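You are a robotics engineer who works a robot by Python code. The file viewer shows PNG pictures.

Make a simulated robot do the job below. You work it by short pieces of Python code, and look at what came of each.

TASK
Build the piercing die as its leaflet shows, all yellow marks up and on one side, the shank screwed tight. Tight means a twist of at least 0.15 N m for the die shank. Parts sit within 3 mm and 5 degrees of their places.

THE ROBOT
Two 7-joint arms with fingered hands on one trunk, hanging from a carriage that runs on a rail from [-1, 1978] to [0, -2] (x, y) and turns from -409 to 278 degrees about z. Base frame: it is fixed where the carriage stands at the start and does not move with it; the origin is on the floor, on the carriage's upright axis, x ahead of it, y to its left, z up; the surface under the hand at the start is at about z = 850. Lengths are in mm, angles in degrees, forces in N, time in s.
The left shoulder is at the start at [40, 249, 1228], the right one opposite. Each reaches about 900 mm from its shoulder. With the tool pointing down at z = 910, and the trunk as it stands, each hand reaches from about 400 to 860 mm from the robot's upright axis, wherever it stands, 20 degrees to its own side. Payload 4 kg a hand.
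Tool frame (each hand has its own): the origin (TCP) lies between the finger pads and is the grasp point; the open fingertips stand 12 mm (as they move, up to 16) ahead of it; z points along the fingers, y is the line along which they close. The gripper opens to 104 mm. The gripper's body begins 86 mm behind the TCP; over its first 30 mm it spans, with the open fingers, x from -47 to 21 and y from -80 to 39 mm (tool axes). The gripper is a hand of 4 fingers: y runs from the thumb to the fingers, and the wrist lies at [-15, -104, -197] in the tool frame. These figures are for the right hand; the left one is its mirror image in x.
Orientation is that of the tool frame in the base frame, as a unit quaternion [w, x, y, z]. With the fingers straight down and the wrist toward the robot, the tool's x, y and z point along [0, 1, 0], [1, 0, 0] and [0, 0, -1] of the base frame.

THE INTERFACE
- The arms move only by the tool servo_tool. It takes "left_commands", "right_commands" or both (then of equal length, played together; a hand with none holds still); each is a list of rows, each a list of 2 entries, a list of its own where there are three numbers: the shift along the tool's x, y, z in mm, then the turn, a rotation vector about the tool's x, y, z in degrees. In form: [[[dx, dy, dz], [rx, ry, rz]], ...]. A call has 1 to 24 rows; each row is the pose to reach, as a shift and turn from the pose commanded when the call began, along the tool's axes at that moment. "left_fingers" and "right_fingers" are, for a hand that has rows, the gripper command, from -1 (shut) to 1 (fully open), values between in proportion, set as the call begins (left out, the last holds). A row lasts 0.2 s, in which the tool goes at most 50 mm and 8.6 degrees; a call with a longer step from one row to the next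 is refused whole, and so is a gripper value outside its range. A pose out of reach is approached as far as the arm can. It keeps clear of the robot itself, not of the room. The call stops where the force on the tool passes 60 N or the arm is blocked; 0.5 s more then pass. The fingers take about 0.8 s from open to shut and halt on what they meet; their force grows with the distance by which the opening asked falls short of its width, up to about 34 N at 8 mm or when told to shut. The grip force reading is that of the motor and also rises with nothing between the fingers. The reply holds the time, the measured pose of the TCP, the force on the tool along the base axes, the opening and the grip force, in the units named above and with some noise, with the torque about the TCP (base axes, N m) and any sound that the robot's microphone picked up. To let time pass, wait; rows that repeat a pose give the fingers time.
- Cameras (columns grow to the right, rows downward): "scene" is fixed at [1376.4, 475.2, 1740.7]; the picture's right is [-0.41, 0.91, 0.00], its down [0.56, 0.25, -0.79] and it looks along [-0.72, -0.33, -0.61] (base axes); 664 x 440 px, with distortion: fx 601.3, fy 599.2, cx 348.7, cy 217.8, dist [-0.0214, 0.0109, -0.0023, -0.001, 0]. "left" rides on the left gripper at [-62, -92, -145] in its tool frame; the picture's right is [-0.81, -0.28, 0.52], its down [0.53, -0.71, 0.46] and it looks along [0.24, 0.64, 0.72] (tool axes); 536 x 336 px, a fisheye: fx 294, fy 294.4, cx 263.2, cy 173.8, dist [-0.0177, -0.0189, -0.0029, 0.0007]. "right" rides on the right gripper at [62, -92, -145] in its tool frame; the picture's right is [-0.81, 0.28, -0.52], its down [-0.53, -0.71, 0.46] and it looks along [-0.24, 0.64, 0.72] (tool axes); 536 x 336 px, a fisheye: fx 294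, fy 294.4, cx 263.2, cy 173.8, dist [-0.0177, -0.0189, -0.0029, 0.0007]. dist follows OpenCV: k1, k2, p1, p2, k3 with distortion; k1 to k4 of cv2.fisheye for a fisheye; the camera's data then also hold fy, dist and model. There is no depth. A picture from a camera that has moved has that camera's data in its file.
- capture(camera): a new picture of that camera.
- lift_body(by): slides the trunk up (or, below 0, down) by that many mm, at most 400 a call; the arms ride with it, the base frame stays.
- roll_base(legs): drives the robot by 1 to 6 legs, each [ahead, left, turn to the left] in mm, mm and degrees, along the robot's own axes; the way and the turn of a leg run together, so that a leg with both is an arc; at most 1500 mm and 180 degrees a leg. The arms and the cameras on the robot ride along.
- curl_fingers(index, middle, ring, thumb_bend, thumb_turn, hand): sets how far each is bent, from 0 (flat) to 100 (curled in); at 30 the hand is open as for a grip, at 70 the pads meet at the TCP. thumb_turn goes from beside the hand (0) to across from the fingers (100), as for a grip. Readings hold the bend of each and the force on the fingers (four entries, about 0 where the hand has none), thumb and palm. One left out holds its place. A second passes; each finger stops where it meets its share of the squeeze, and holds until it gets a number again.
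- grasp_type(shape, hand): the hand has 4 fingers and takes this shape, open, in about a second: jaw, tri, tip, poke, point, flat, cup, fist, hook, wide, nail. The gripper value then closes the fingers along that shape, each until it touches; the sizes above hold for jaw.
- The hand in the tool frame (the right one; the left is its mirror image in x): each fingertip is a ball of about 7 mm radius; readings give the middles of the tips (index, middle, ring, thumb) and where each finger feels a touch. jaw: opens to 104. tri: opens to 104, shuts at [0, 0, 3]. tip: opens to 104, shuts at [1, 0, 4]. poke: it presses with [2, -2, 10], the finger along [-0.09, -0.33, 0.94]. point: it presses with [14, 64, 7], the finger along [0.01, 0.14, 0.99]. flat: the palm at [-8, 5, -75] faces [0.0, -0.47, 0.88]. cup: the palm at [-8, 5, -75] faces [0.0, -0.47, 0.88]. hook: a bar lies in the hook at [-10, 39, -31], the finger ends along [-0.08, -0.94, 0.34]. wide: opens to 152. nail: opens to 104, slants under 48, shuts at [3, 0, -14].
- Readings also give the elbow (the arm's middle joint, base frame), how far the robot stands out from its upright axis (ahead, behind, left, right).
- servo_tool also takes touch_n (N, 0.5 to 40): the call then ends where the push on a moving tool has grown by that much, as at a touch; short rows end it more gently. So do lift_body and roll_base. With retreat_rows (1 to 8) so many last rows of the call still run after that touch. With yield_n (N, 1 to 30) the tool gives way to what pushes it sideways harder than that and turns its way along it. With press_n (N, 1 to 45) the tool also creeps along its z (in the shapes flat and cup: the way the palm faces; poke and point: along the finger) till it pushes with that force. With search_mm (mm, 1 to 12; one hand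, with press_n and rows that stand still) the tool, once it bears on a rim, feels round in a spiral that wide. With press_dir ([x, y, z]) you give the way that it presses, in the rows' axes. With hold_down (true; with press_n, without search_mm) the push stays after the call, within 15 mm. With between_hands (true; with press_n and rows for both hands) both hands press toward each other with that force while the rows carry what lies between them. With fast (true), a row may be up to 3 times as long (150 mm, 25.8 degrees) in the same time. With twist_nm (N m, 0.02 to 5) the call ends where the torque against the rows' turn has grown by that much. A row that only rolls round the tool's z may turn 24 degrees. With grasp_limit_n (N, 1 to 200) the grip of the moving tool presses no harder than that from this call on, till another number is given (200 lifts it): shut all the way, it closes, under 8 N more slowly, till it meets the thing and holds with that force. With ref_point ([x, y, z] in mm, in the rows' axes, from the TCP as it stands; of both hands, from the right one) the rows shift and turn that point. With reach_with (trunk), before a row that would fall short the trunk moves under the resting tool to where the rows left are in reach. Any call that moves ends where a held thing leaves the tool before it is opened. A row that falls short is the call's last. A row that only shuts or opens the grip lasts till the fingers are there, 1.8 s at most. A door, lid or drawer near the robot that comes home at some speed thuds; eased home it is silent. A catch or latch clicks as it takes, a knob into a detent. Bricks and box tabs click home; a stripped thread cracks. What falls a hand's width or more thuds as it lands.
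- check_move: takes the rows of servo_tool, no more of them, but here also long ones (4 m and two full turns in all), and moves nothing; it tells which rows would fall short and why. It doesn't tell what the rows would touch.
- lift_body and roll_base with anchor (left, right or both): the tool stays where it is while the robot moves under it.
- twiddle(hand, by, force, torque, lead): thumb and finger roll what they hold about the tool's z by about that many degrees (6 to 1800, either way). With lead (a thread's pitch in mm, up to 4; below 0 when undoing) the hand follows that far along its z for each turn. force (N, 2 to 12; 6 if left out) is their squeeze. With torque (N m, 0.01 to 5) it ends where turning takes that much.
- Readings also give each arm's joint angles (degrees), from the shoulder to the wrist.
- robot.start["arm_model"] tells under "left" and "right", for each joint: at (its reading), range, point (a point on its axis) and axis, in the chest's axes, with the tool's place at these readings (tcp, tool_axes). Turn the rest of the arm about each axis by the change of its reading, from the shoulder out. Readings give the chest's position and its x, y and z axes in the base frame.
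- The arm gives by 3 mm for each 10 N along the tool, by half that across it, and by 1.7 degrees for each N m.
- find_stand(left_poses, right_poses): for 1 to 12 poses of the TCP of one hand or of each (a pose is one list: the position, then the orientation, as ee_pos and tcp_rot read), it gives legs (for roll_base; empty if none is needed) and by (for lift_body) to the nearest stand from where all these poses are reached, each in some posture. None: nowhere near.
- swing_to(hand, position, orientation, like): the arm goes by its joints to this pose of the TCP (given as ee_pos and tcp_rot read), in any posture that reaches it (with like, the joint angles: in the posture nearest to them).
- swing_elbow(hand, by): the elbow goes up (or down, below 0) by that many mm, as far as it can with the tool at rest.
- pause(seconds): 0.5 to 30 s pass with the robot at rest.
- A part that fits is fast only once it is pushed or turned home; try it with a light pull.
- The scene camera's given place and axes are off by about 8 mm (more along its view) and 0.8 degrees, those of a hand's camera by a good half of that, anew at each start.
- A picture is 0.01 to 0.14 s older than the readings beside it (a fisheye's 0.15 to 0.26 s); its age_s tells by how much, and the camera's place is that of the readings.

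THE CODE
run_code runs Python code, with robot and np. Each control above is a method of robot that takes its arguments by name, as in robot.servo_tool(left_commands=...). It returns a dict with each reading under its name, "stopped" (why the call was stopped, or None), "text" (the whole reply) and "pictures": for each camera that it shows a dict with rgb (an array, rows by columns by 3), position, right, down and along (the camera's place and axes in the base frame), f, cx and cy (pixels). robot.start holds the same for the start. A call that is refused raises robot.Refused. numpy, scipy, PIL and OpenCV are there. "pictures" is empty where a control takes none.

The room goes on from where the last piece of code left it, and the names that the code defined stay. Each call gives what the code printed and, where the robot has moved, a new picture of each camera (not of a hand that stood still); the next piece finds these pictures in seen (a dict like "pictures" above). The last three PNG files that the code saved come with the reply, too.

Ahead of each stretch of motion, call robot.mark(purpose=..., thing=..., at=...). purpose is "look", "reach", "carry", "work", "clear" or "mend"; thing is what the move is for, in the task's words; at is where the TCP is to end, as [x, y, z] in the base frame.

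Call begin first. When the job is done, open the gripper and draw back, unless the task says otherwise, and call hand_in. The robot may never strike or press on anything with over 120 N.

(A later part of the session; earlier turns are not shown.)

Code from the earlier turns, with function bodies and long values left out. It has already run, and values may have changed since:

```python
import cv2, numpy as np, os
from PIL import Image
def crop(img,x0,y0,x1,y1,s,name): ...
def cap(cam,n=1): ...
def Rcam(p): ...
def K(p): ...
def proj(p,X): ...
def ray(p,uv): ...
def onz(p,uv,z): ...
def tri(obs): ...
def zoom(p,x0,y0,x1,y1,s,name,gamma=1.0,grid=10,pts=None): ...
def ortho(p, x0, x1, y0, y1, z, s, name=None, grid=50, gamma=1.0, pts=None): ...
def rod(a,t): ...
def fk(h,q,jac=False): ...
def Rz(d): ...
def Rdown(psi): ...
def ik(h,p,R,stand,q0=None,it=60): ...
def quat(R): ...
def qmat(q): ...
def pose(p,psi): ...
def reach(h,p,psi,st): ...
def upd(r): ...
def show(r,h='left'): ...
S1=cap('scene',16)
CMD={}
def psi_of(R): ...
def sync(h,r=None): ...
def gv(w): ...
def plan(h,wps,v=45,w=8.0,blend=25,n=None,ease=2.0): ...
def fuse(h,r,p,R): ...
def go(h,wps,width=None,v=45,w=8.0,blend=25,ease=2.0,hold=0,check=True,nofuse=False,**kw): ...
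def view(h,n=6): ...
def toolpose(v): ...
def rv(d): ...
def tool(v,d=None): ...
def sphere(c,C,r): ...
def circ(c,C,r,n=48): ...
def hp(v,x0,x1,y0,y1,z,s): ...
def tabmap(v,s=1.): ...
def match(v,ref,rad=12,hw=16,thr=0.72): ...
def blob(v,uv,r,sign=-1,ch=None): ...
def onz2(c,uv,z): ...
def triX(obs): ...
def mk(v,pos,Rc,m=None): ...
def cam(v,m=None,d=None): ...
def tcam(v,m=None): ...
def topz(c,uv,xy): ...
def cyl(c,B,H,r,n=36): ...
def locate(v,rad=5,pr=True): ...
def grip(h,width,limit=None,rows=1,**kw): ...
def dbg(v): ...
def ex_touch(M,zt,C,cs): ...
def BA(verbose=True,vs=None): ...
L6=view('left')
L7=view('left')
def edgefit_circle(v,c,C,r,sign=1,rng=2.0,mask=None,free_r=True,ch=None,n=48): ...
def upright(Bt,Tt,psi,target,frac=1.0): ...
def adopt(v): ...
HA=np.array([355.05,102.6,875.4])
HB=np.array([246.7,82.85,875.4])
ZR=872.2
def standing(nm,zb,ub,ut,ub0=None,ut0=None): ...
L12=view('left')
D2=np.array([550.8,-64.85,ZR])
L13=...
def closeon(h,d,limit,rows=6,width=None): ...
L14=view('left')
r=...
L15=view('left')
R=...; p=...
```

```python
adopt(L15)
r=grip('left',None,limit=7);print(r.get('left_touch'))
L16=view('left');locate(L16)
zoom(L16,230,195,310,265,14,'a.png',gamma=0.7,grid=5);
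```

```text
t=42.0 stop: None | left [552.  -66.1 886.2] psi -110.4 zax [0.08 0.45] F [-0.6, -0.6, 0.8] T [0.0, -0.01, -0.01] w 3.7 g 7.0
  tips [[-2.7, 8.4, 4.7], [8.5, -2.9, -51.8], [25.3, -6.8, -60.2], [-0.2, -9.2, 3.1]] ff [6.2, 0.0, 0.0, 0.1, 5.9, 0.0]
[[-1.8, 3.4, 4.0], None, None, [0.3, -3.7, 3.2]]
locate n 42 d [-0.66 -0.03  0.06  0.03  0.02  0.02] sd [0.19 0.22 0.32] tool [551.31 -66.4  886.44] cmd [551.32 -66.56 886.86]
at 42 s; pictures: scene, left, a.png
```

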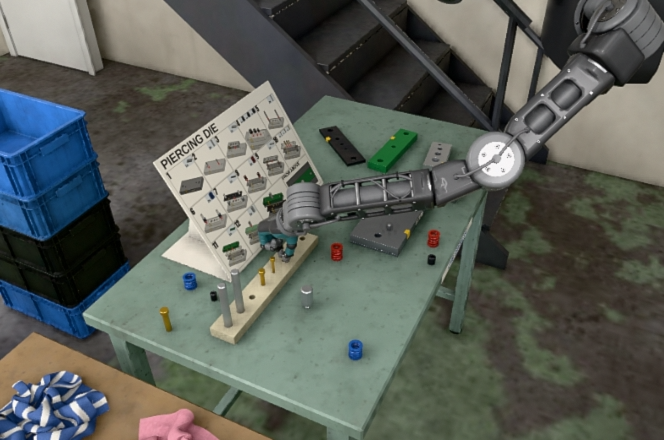

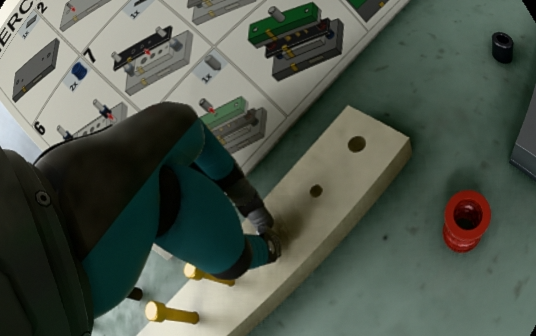

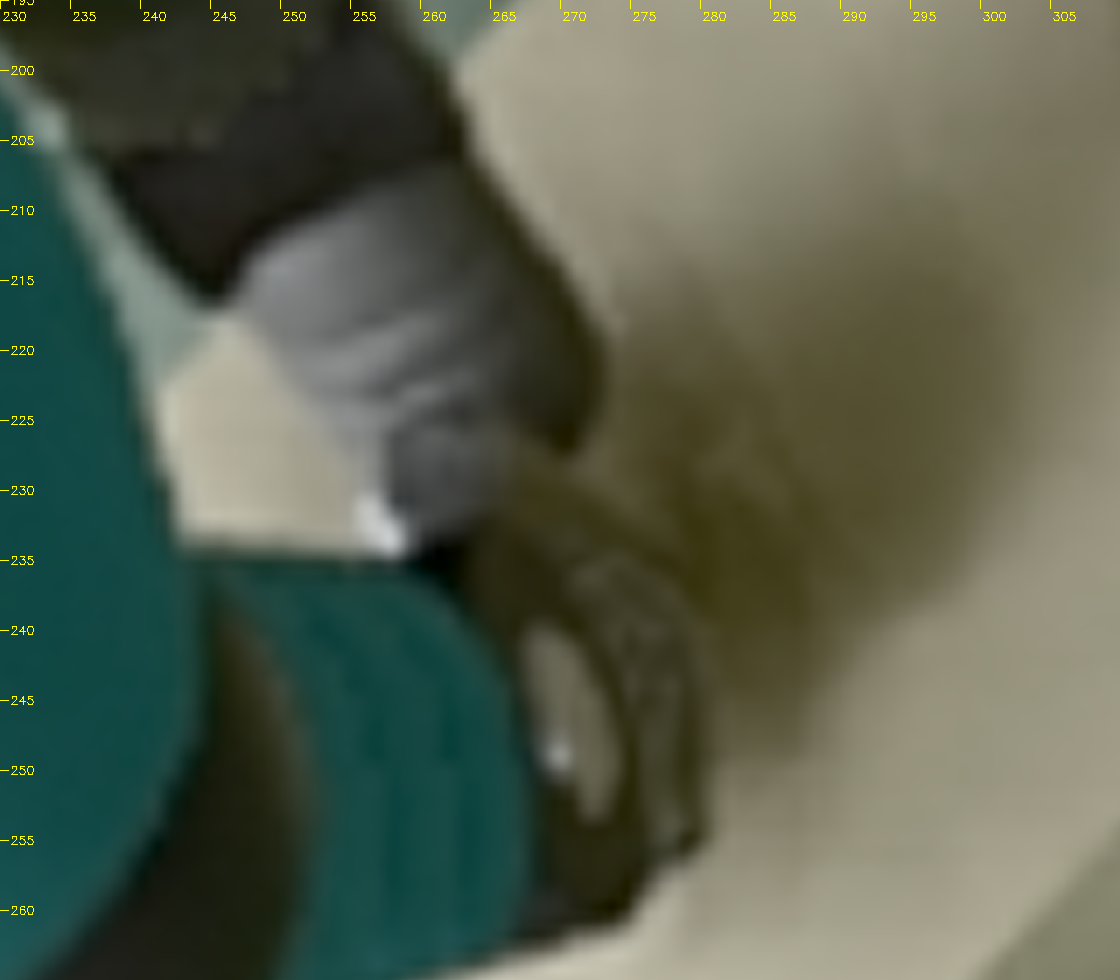

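```python
robot.mark(purpose='carry',thing='second dowel',at=[247,83,891])
adopt(L16);p=CMD['left']['p'].copy()
r=go('left',[(p+[0,0,25],None)],v=11,ease=1.5,nofuse=True)
print(r['left_fingertips'],r.get('left_touch'),r['left_finger forces'])
if not r['stopped'] and r['left_finger forces'][0]>1.5:
    r=go('left',[((540,-58,942),-108),((262,74,942),-90),((247.2,82,917),-90)],v=42,hold=2,nofuse=True)
    print(r['left_fingertips'],r.get('left_touch'),r['left_finger forces'])
    L17=view('left');locate(L17);dbg(L17);S3=cap('scene',10)
    c=cam(L17);cs=cam(S3);u=proj(cs,HB)
    a1=zoom(L17,250,212,310,267,11,None,grid=5,gamma=.8,pts=circ(c,HB,5))
    a2=zoom(S3,381,168,414,212,605/44,None,grid=5,gamma=.7)
    Image.fromarray(np.hstack([a1[:600],a2[:600]])).save('a.png')
```

```text
t=43.2 stop: None | left [551.8 -65.5 910.3] psi -110.3 zax [0.08 0.45] F [-0.1, -0.2, 0.3] T [0.01, -0.03, -0.01] w 4.0 g 7.2
[[-1.1, 9.3, 3.7], [9.1, -1.7, -58.2], [23.7, -6.0, -65.4], [0.6, -9.4, 3.4]] [[-0.7, 4.2, 3.7], None, None, [0.5, -4.6, 2.5]] [6.4, 0.1, 0.1, 0.1, 6.4, 0.1]
t=45.9 stop: None | left [244.1  81.9 915.2] psi -90.1 zax [ 0.11 -0.11] F [-0.1, 0.4, 0.2] T [-0.01, 0.01, -0.01] w 4.0 g 6.6
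[[-1.1, 9.3, 3.7], [9.1, -1.7, -58.2], [23.7, -6.0, -65.4], [-0.7, -8.9, 3.7]] [[-1.1, 3.9, 4.0], None, None, [1.2, -3.7, 3.3]] [6.3, 0.0, 0.1, 0.1, 6.3, 0.0]
locate n 53 d [ 1.44  0.4   0.49 -0.02  0.   -0.01] sd [0.17 0.19 0.23] tool [245.97  82.41 915.5 ] cmd [247.2  82.  917. ]
left ee [244.1, 81.9, 915.2] cam [244.7   82.29 914.61] fk [246.81  81.73 915.41] BA [245.97  82.41 915.5 ]
at 46 s; pictures: scene, left, a.png
```

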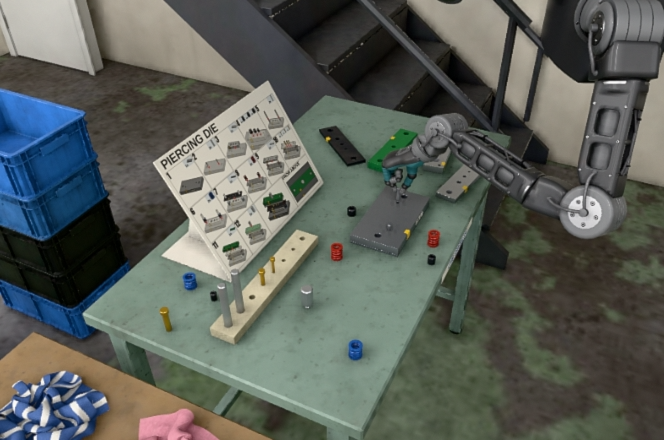

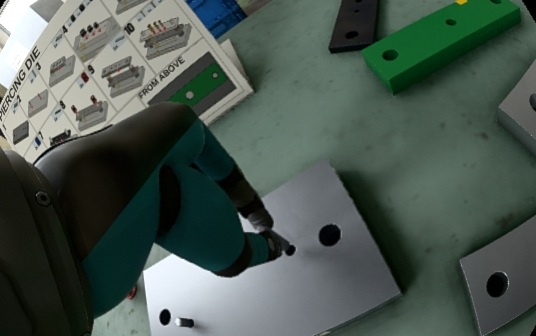

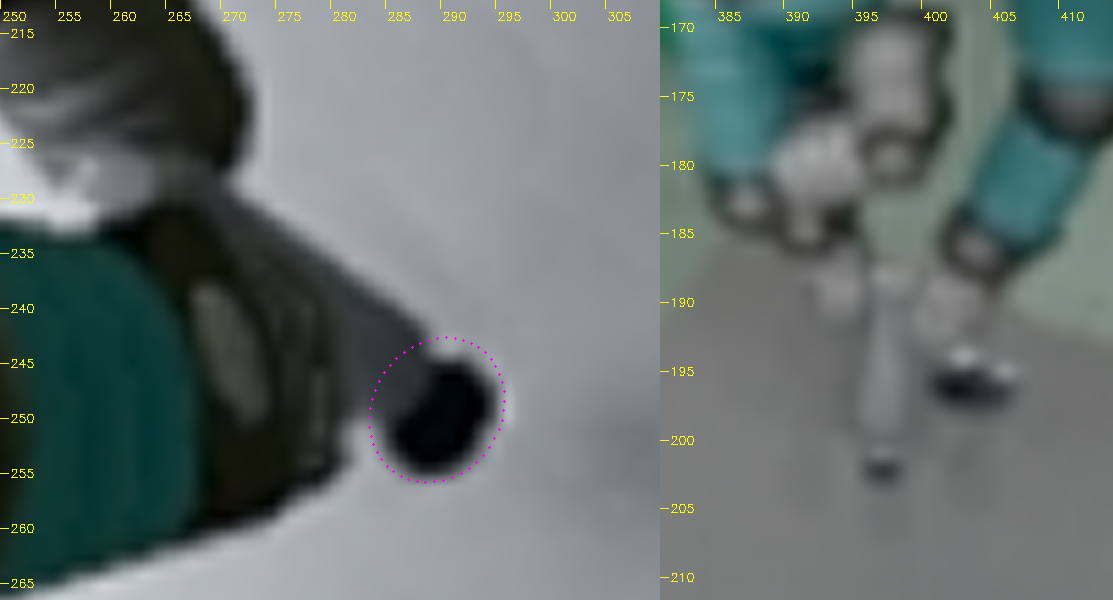

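```python
B,e=tri([(c,(284,245.2)),(cs,(397.3,198.6))]);T_,e2=tri([(c,(261,228.8)),(cs,(398,188.2))])
p,R=tool(L17);Bt,Tt=R.T@(B-p),R.T@(T_-p)
print(B,e,T_,e2,'len',np.linalg.norm(B-T_),'tool',Bt,Tt,'tilt',np.degrees((B-T_)[:2]/np.linalg.norm(B-T_)))
print(edgefit_circle(L17,c,(246.7,82.85,875),4.5,rng=1.2,mask=lambda t:(t>60)&(t<300)),edgefit_circle(L17,c,(215.7,87.9,875),8.4))
a1=zoom(L17,250,212,310,267,11,None,grid=5,gamma=.6,pts=cyl(c,B,T_,4))
a2=zoom(S3,381,168,414,212,605/44,None,grid=5,gamma=1,pts=cyl(cs,B,T_,4,12))
Image.fromarray(np.hstack([a1[:600],a2[:600]])).save('a.png')
```

```text
[246.07  82.36 885.66] [0.69, 0.2] [245.2   81.3  916.76] [0.44, 0.11] len 31.129875027694535 tool [ 0.03 -0.07 29.84] [-0.77  1.12 -1.25] tilt [1.61 1.94]
(array([246.67,  83.31, 875.  ]), np.float64(4.304122347702949), 0.116802046235064) (array([216.  ,  88.15, 875.  ]), np.float64(8.490186954297435), 0.17938941641533668)
at 46 s; pictures: a.png
```

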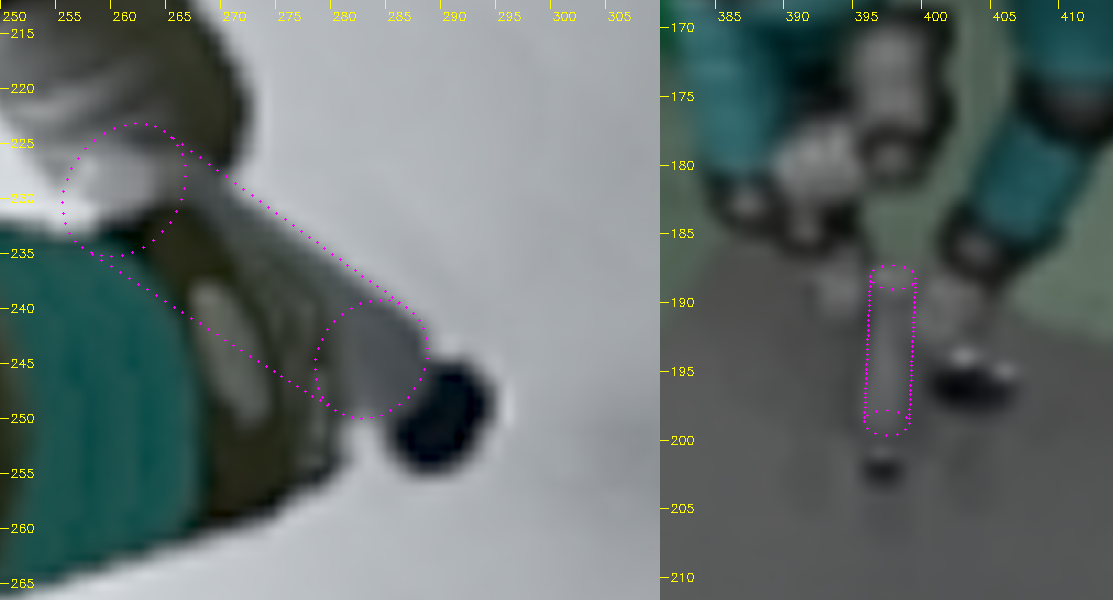

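```python
Bt=Bt+[0.05,-0.3,0]
adopt(L17);Hh=np.array([246.85,83.15,875.4])
pt,Rt=upright(Bt,Tt,-90,Hh+[0,0,4],0.6)
r=go('left',[(pt,Rt),(pt+[0,0,-18.5],Rt)],v=3.5,w=2,blend=1.5,touch_n=3,nofuse=True,hold=1)
print(r['left_fingertips'],r.get('left_touch'),r['left_finger forces'])
L18=view('left');locate(L18);dbg(L18)
p,R=tool(L18);c=cam(L18);print(p+R@Bt,p+R@Tt)
zoom(L18,245,205,310,265,14,'a.png',grid=5,gamma=.7,pts=np.vstack([cyl(c,p+R@Bt,p+R@Tt,4),circ(c,Hh,5)]));
```

```text
t=47.6 stop: stopped in row 6 (left hand): the force on the tool changed by as much as was asked; the commanded pose now lies on the row's line, as far along as the tool got | left [248.   81.3 904.7] psi -89.8 zax [-0.91 -1.61] F [-0.4, 0.5, -0.3] T [0.0, -0.02, 0.01] w 4.0 g 7.3
[[-1.1, 9.3, 3.7], [9.1, -1.7, -58.2], [23.7, -6.0, -65.4], [-0.7, -8.9, 3.7]] [[-0.5, 4.0, 3.6], None, None, [-0.5, -4.5, 3.4]] [6.3, 0.0, 0.0, 0.0, 6.4, 0.1]
locate n 48 d [ 1.3   0.62 -0.48 -0.01  0.01 -0.03] sd [0.17 0.21 0.26] tool [248.87  81.81 904.97] cmd [248.   81.3 904.7]
left ee [248.0, 81.3, 904.7] cam [247.38  81.03 906.34] fk [248.68  82.05 904.51] BA [248.87  81.81 904.97]
[248.38  81.33 875.13] [248.14  80.73 906.27]
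at 48 s; pictures: scene, left, a.png
```

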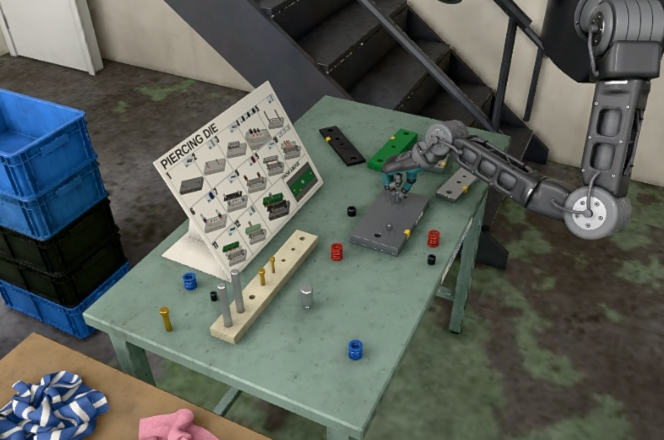

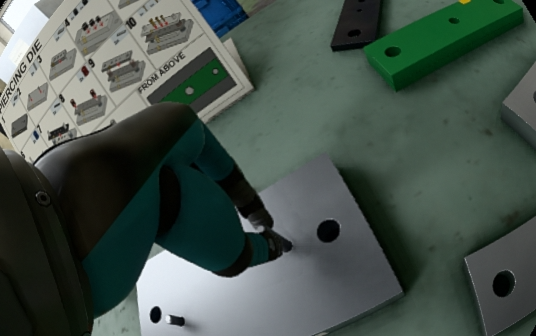

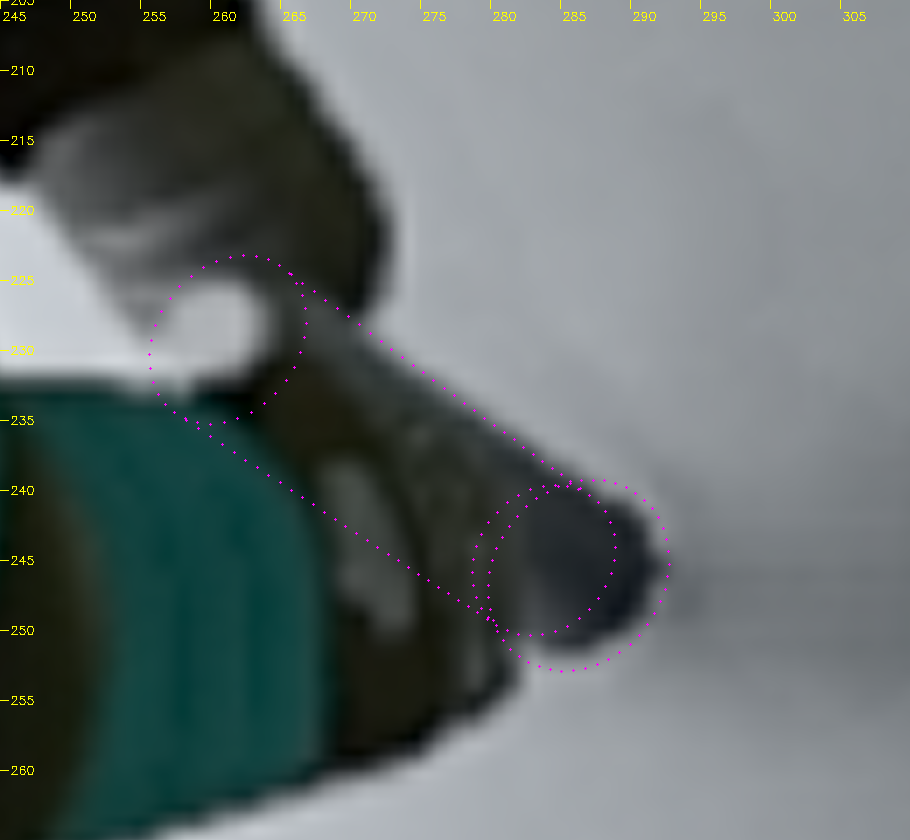

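```python
adopt(L18);d=Hh-(p+R@Bt);d[2]=0.5
r=go('left',[(p+d,R)],v=2.5,ease=1,nofuse=True,hold=1)
L19=view('left');locate(L19);dbg(L19)
p,R=tool(L19);c=cam(L19);print(p+R@Bt,p+R@Tt)
d=Hh-(p+R@Bt);d[2]=0;print(d)
if np.linalg.norm(d)<1.0:
    adopt(L19)
    r=go('left',[(p+d+[0,0,-1],R),(p+d+[0,0,-14.5],R)],v=3,blend=.5,touch_n=3,nofuse=True,hold=1)
    print(r['left_fingertips'],r.get('left_touch'),r['left_finger forces'])
    L19=view('left');locate(L19);p,R=tool(L19);c=cam(L19);print(p+R@Bt,p+R@Tt)
zoom(L19,245,205,310,265,14,'a.png',grid=5,gamma=.7,pts=np.vstack([cyl(c,p+R@Bt,p+R@Tt,4),circ(c,Hh,5)]));
```

```text
t=48.4 stop: None | left [245.6  82.5 905. ] psi -89.8 zax [-0.91 -1.61] F [0.1, 0.0, 0.0] T [-0.02, -0.02, -0.02] w 3.9 g 7.0
locate n 49 d [ 0.72 -0.37  0.23 -0.05  0.04  0.02] sd [0.17 0.21 0.26] tool [246.74  82.68 905.65] cmd [247.34  83.63 905.47]
left ee [245.6, 82.5, 905.0] cam [246.48  83.63 905.84] fk [247.72  82.68 906.81] BA [246.74  82.68 905.65]
[246.3   82.17 875.81] [246.01  81.6  906.95]
[0.55 0.98 0.  ]
at 48 s; pictures: scene, a.png
```

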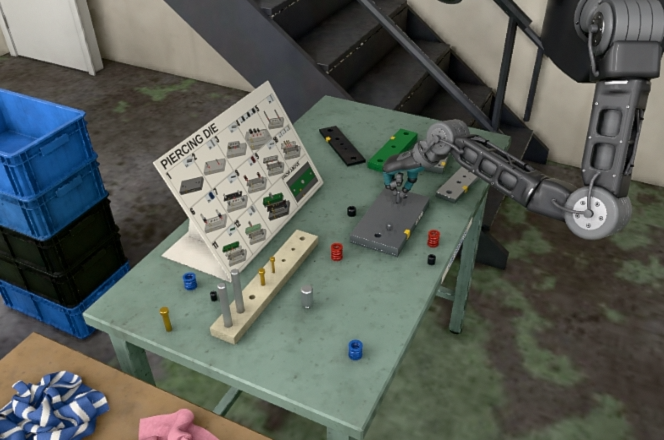

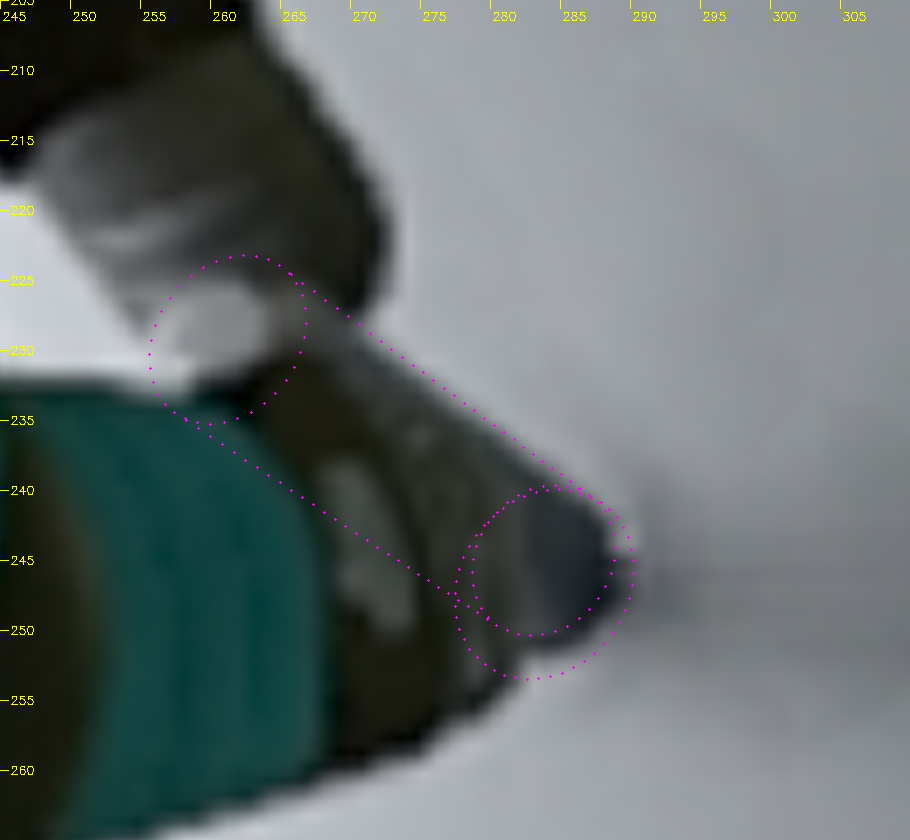

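```python
adopt(L19);d=np.array([0.3,0.7,0])
r=go('left',[(p+d+[0,0,-.7],R),(p+d+[0,0,-14.5],R)],v=3,blend=.5,touch_n=3,nofuse=True,hold=1)
print(r['left_fingertips'],r.get('left_touch'),r['left_finger forces'])
L20=view('left');locate(L20);p,R=tool(L20);c=cam(L20);print(p+R@Bt,p+R@Tt)
zoom(L20,245,205,310,265,14,'a.png',grid=5,gamma=.7,pts=np.vstack([cyl(c,p+R@Bt,p+R@Tt,4),circ(c,Hh,5)]));
```

```text
t=50.2 stop: None | left [245.7  84.2 889.9] psi -89.8 zax [-0.91 -1.61] F [0.2, 0.5, 0.3] T [0.0, 0.02, 0.01] w 3.4 g 7.0
[[-1.1, 9.3, 3.7], [9.1, -1.7, -58.2], [23.7, -6.0, -65.4], [-0.2, -8.4, 2.8]] [[-0.3, 4.3, 4.1], None, None, [-0.2, -3.1, 2.7]] [7.0, 0.0, 0.0, 0.0, 6.3, 0.0]
locate n 44 d [ 0.65  1.13  1.19 -0.05  0.03 -0.02] sd [0.18 0.25 0.27] tool [246.66  84.36 892.09] cmd [247.04  83.38 891.15]
[246.19  83.85 862.25] [245.92  83.28 893.39]
at 50 s; pictures: scene, left, a.png
```

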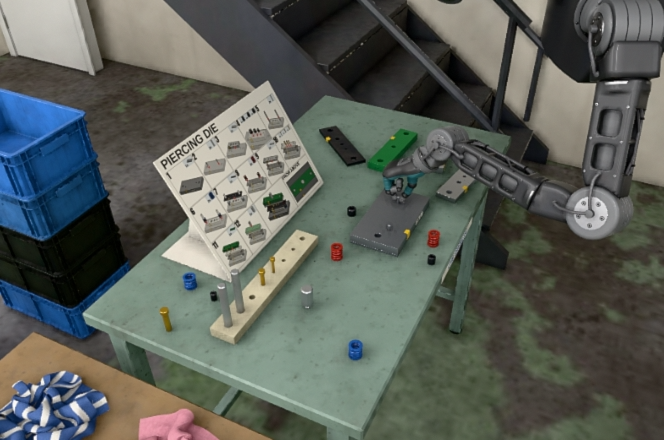

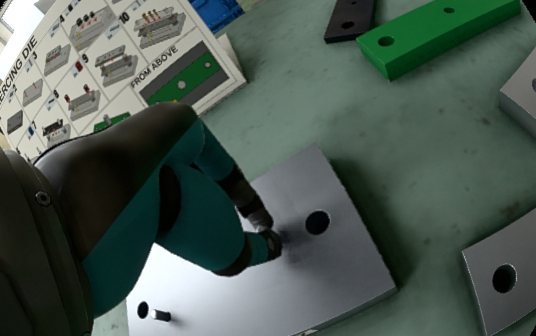

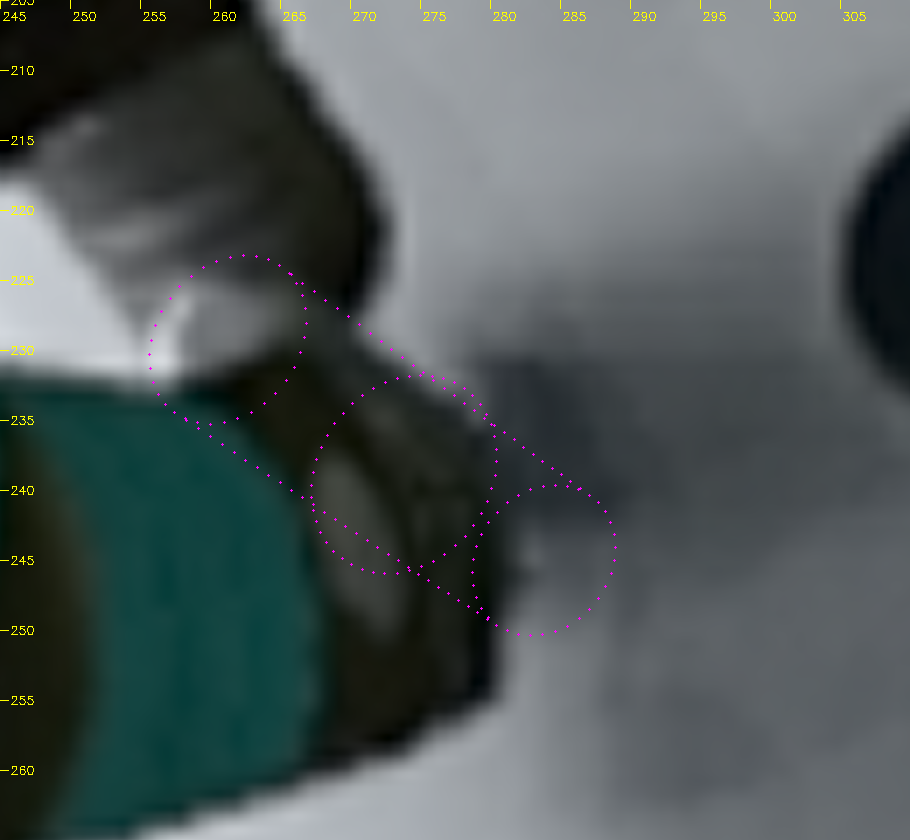

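```python
cs=cam(S1)
ortho(cs,-130,190,-70,260,872.5,3.5,'a.png',grid=20,gamma=0.9)
ortho(cam(L17),-130,190,-70,260,872.5,3.5,'b.png',grid=20,gamma=0.8);
```

```text
at 50 s; pictures: a.png, b.png
```

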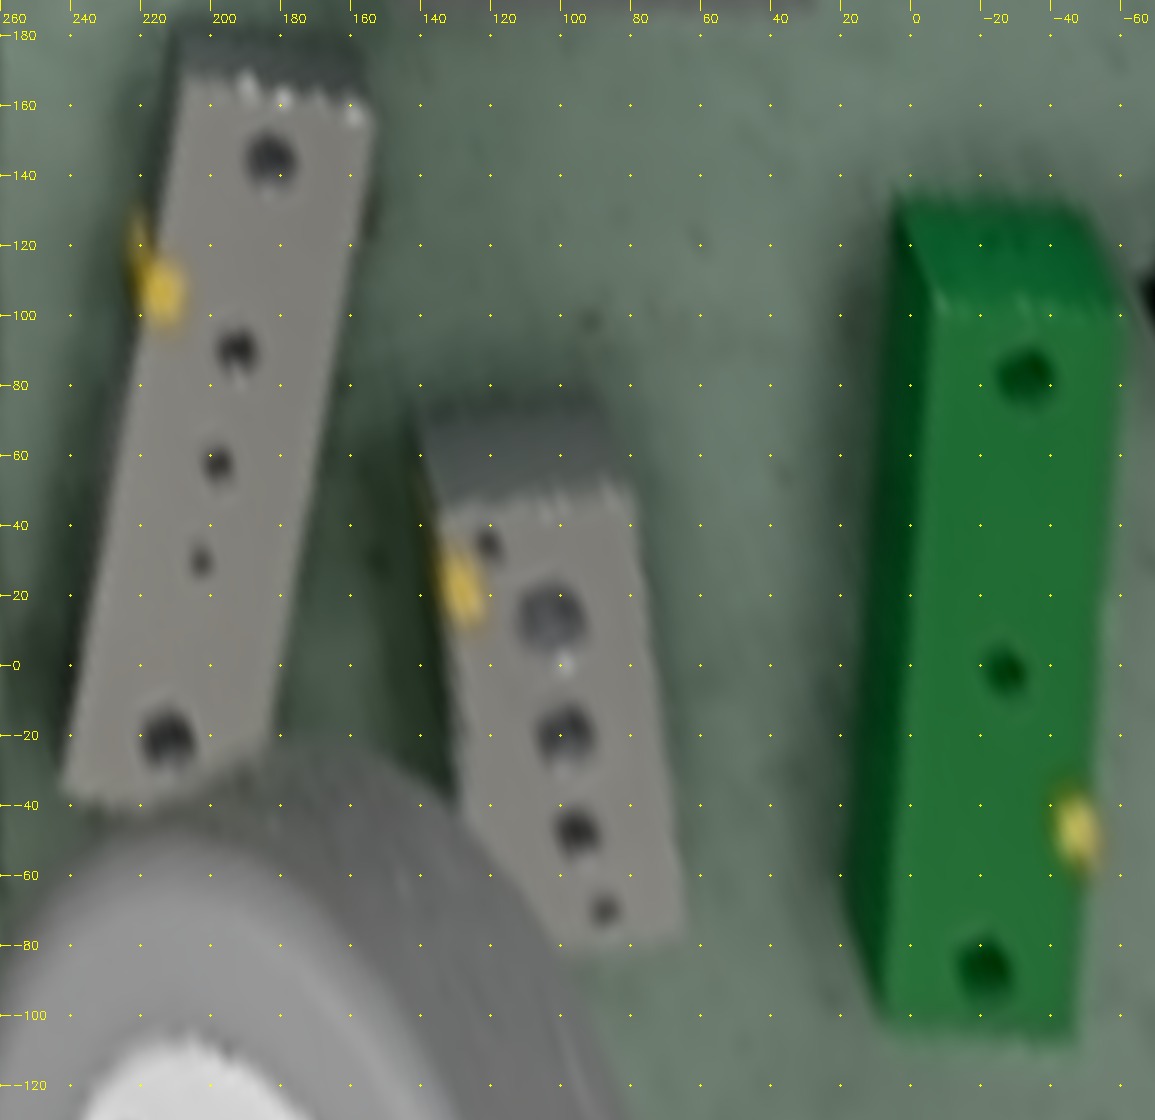

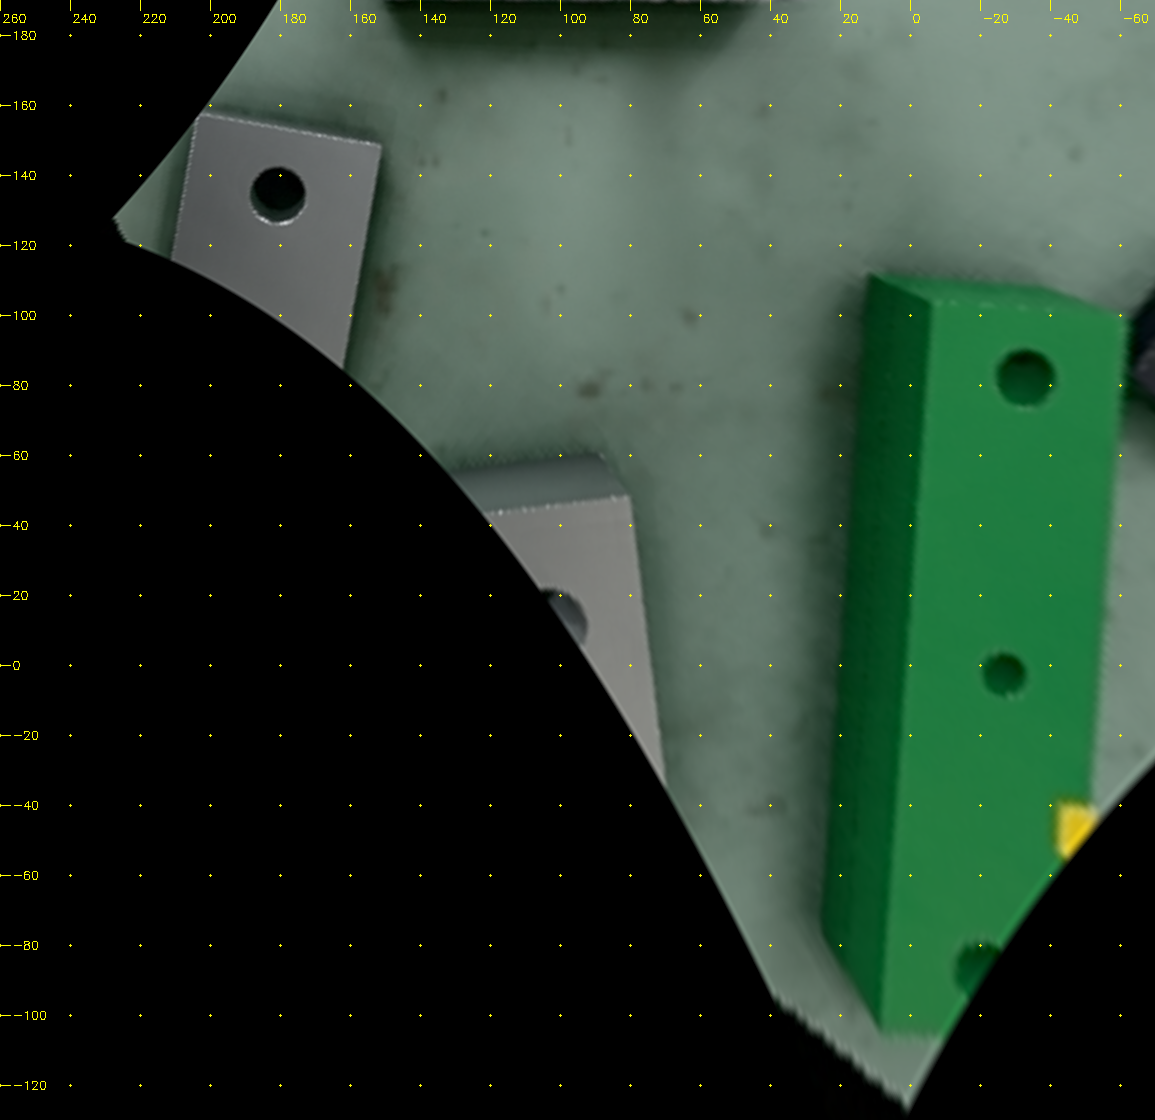

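```python
def release(h,width,up=25,wps=None,v=45,w=8,hold=2,pre=2,blend=25):
    p=CMD[h]['p'].copy()
    rows,pe,Re=plan(h,[(p+[0,0,up],None)]+(wps or []),v,w,blend,ease=2.5)
    rows=[[[0,0,0],[0,0,0]]]*pre+rows+[rows[-1]]*hold
    assert len(rows)<=24,len(rows)
    a={h+'_commands':rows};t=robot.check_move(**a)['text']
    if 'every row is in reach' not in t: print('CHECK',t);return None
    r=upd(robot.servo_tool(**a,**{h+'_fingers':gv(width)},grasp_limit_n=200))
    if r['stopped']: sync(h,r)
    else: CMD[h]['p']=pe;CMD[h]['R']=Re
    show(r,h);return r
robot.mark(purpose='clear',thing='second dowel',at=[246.7,84,915])
adopt(L20)
r=release('left',40,up=22,v=15,hold=0)
robot.mark(purpose='reach',thing='die block',at=[-17.3,98.9,865])
r=go('left',[((225,86,935),-89),((-5,98,935),-82.8),((-17.3,98.9,905),-82.8)],v=45,nofuse=True,width=80)
r=upd(robot.grasp_type(shape='tri',hand='left'));show(r);print(r['left_fingertips'])
L21=view('left');locate(L21);dbg(L21);S3=cap('scene',8)
ortho(cam(L21),-110,80,20,180,872.5,5,'a.png',grid=20,gamma=0.8)
zoom(S3,365,180,425,245,12,'b.png',gamma=.8,pts=np.vstack([cyl(cam(S3),HB,15,4,12),cyl(cam(S3),HA,15,4,12)]));
```

```text
t=52.8 stop: None | left [248.1  87.2 912.9] psi -89.8 zax [-0.91 -1.61] F [-0.2, -0.7, 0.7] T [0.01, -0.02, 0.01] w 39.4 g 0.1
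t=55.1 stop: None | left [-18.3 100.  903.5] psi -83.0 zax [0.22 0.13] F [-0.5, 0.0, 1.1] T [0.0, 0.0, 0.03] w 82.0 g 0.1
t=56.0 stop: None | left [-18.3 100.  903.3] psi -83.1 zax [0.22 0.13] F [0.0, 1.0, 0.2] T [-0.01, -0.02, 0.0] w 94.6 g 0.0
[[-7.7, 59.1, 2.7], [9.4, 54.0, 4.6], [25.0, -7.5, -55.8], [-0.1, -59.4, 1.9]]
locate n 26 d [ 0.51 -0.09 -0.58  0.01  0.02  0.03] sd [0.24 0.33 0.31] tool [-17.57  99.69 903.4 ] cmd [-17.3  98.9 905. ]
left ee [-18.3, 100.0, 903.3] cam [-17.61  99.71 904.7 ] fk [-17.35  98.94 903.61] BA [-17.57  99.69 903.4 ]
at 58 s; pictures: scene, left, a.png, b.png
```

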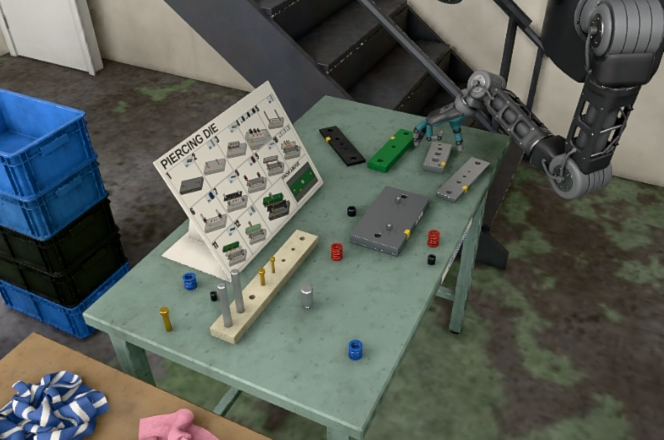

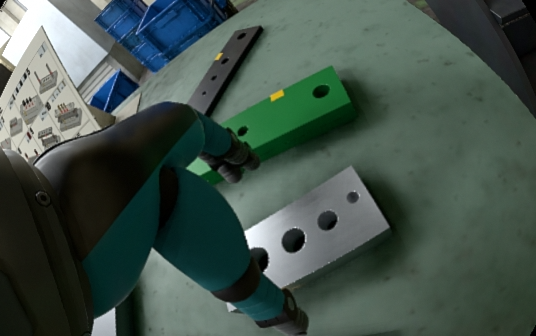

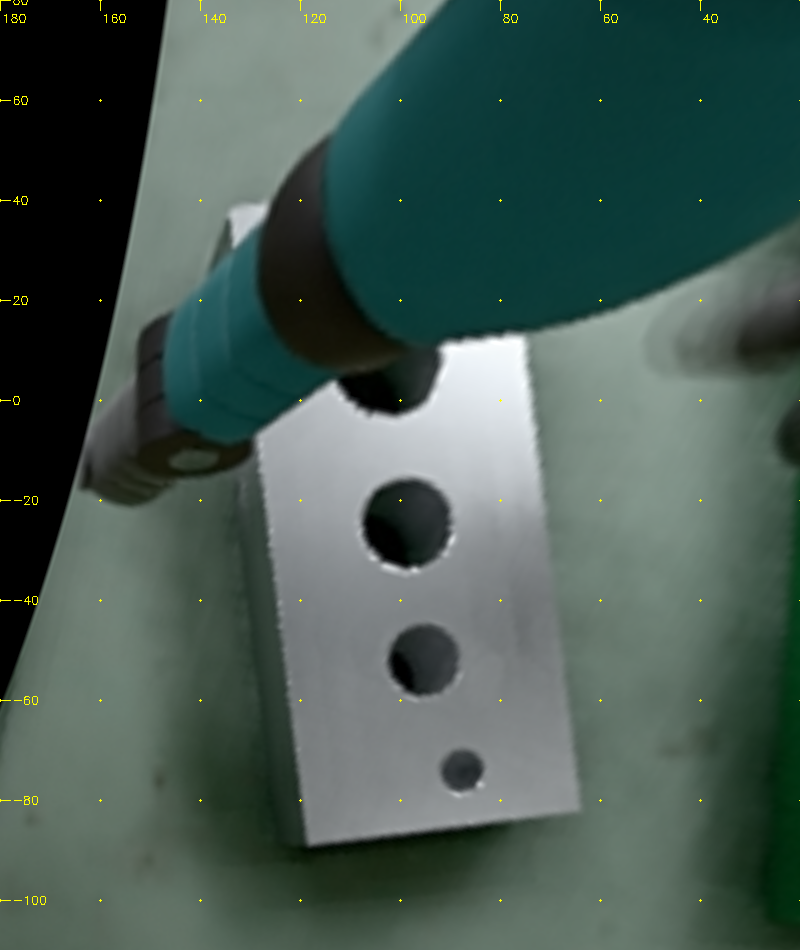

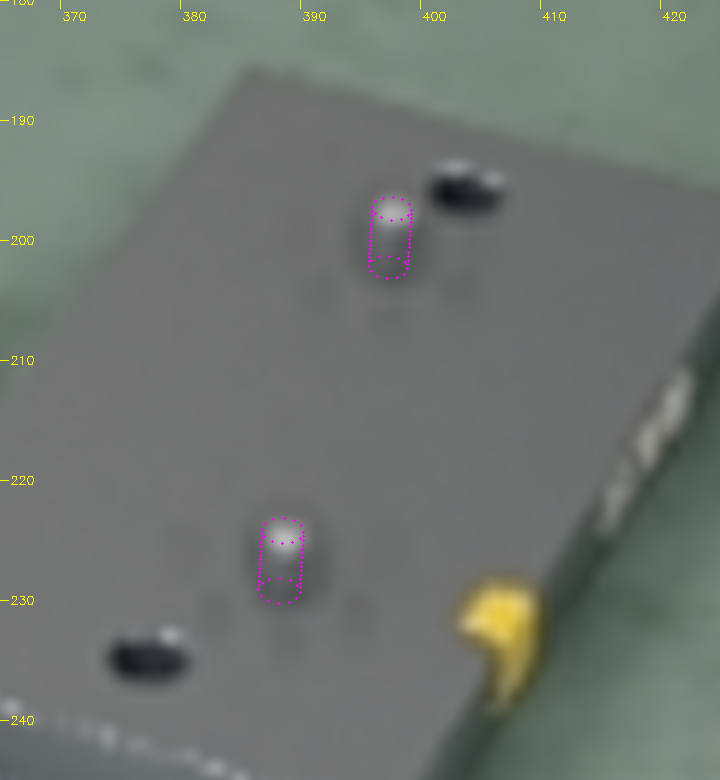

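```python
from scipy.ndimage import map_coordinates
def edgefit_line(v,c,A,B,sign=0,rng=2.5,n=30,g=None):
    """A,B ends in 3D (level); searches across in the level plane. returns fitted points at A and B."""
    g=(v['rgbf'].mean(2)/255)**2.2 if g is None else g
    A=np.array(A,float);B=np.array(B,float)
    for it in range(3):
        d=(B-A)/np.linalg.norm(B-A);nn=np.array([-d[1],d[0],0]);t=np.linspace(0,1,n);s=np.linspace(-rng,rng,41)
        P=A+t[:,None,None]*(B-A)+s[None,:,None]*nn;uv=proj(c,P)
        I=map_coordinates(g,[uv[...,1],uv[...,0]],order=3);G=np.gradient(I,axis=1)
        if sign==0: sg=np.sign(G.mean(0)[np.abs(G.mean(0)).argmax()])
        else: sg=sign
        G=G*sg;k=G.argmax(1);ok=(k>0)&(k<40);e=s[k];M=np.c_[1-t,t];w=ok*1.
        for j in range(6):
            x=np.linalg.lstsq(M*w[:,None],e*w,rcond=None)[0];rs=e-M@x;w=ok/np.sqrt(1+(rs/0.25)**2)
        A=A+x[0]*nn;B=B+x[1]*nn
    return A,B,float(np.median(np.abs(rs)))
c=cam(L21);cs=cam(S1)
for nm,g1,g2,rr in (('dB',(-70.3,87.3),(-74,87.7),2.5),('S',(-47.5,95.3),(-51.8,95.3),3.5),('M',(-19.6,98.5),(-24.5,98.5),4.2)):
    u=blob(S1,proj(cs,g1+(872.5,)),rr);C,r_,e=edgefit_circle(L21,c,g2+(872.5,),{'dB':4.2,'S':7,'M':9}[nm]);print(nm,C,r_,e,tri([(cs,u),(c,proj(c,C))]))
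ZK=870.4
H={nm:edgefit_circle(L21,c,g+(ZK-.4,),r0) for nm,g,r0 in (('dB',(-73.8,86.7),4.3),('S',(-51.5,94.3),7),('M',(-24,97.5),9))};print(H)
H['L']=edgefit_circle(L21,c,(9,101.5,ZK-.4),11,mask=lambda t:(t>110)&(t<290));print(H['L'])
e1=edgefit_line(L21,c,(-78,63.5,ZK),(8,74,ZK));e2=edgefit_line(L21,c,(-85,118.5,ZK),(-14,127,ZK));e3=edgefit_line(L21,c,(-82.5,68,ZK),(-88.5,114,ZK))
for e in (e1,e2,e3): print(e,np.degrees(np.arctan2(*(e[1]-e[0])[1::-1])))
print('dA',onz(cs,blob(S1,proj(cs,(34.5,120.5,872.5)),2.2),ZK-.3),'L',onz(cs,blob(S1,proj(cs,(14,102.8,872.5)),5),ZK-.3))
```

```text
dB [-74.02  87.76 872.5 ] 4.382514727385854 0.16759241561169733 (array([-73.8 ,  86.24, 870.07]), [0.08, 0.32])
S [-51.9   95.32 872.5 ] 7.346210251735787 0.18201585476199258 (array([-51.38,  94.18, 870.08]), [0.01, 0.04])
M [-24.43  98.68 872.5 ] 9.301533511955776 0.17507885208395244 (array([-23.43,  97.45, 869.82]), [0.01, 0.02])
{'dB': (array([-73.78,  86.47, 870.  ]), np.float64(4.442011746983105), 0.16564542144443972), 'S': (array([-51.36,  94.12, 870.  ]), np.float64(7.4469728470249565), 0.18164082310095037), 'M': (array([-23.5 ,  97.53, 870.  ]), np.float64(9.434494301079546), 0.1745080730185919)}
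(array([  9.2 , 101.45, 870.  ]), np.float64(11.433431082372786), 0.2166319123929325)
(array([-77.95,  63.05, 870.4 ]), array([  8.04,  73.65, 870.4 ]), 0.122733938673174) 7.029216710325775
(array([-84.96, 118.15, 870.4 ]), array([-14.  , 127.01, 870.4 ]), 0.0625390605855973) 7.112105778713888
(array([-82.49,  68.  , 870.4 ]), array([-88.21, 114.04, 870.4 ]), 0.009998535345173008) 97.08296719031866
dA [ 29.87 119.52 870.1 ] L [  8.83 101.61 870.1 ]
at 58 s; pictures: none, as the robot has not moved
```

```python
adopt(L21)
r=go('left',[((-21.3,98.3,880),-82.95),((-21.3,98.3,865),-82.95)],v=14,width=74,nofuse=True,hold=1,blend=8)
if not r['stopped']:
    r=grip('left',None,limit=200,rows=2);print(r.get('left_touch'))
    L22=view('left');locate(L22);dbg(L22)
    ortho(cam(L22),-110,80,20,180,870.4,5,'a.png',grid=20,gamma=0.8,pts=[H[k][0] for k in H])
```

```text
t=61.9 stop: None | left [-21.6  99.7 864.6] psi -83.1 zax [0.11 0.12] F [0.3, -0.2, 0.8] T [-0.01, -0.01, 0.01] w 73.9 g 0.1
t=63.4 stop: None | left [-21.2  99.3 864.6] psi -83.0 zax [0.22 0.13] F [-0.3, -0.5, -0.7] T [0.01, -0.01, 0.0] w 49.4 g 0.0
  tips [[-8.8, 35.2, 3.3], [9.4, 23.0, 4.1], [25.0, -7.5, -55.8], [0.2, -36.4, 3.1]] ff [0.1, 0.1, 0.0, 0.1, 0.0, 0.0]
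None
locate n 16 d [ 0.85  0.76 -0.22 -0.    0.02  0.02] sd [0.3  0.55 0.43] tool [-20.79  99.09 864.8 ] cmd [-21.3  98.3 865. ]
left ee [-21.2, 99.3, 864.6] cam [-21.75  97.56 865.5 ] fk [-20.5   98.15 865.74] BA [-20.79  99.09 864.8 ]
at 63 s; pictures: scene, left, a.png
```

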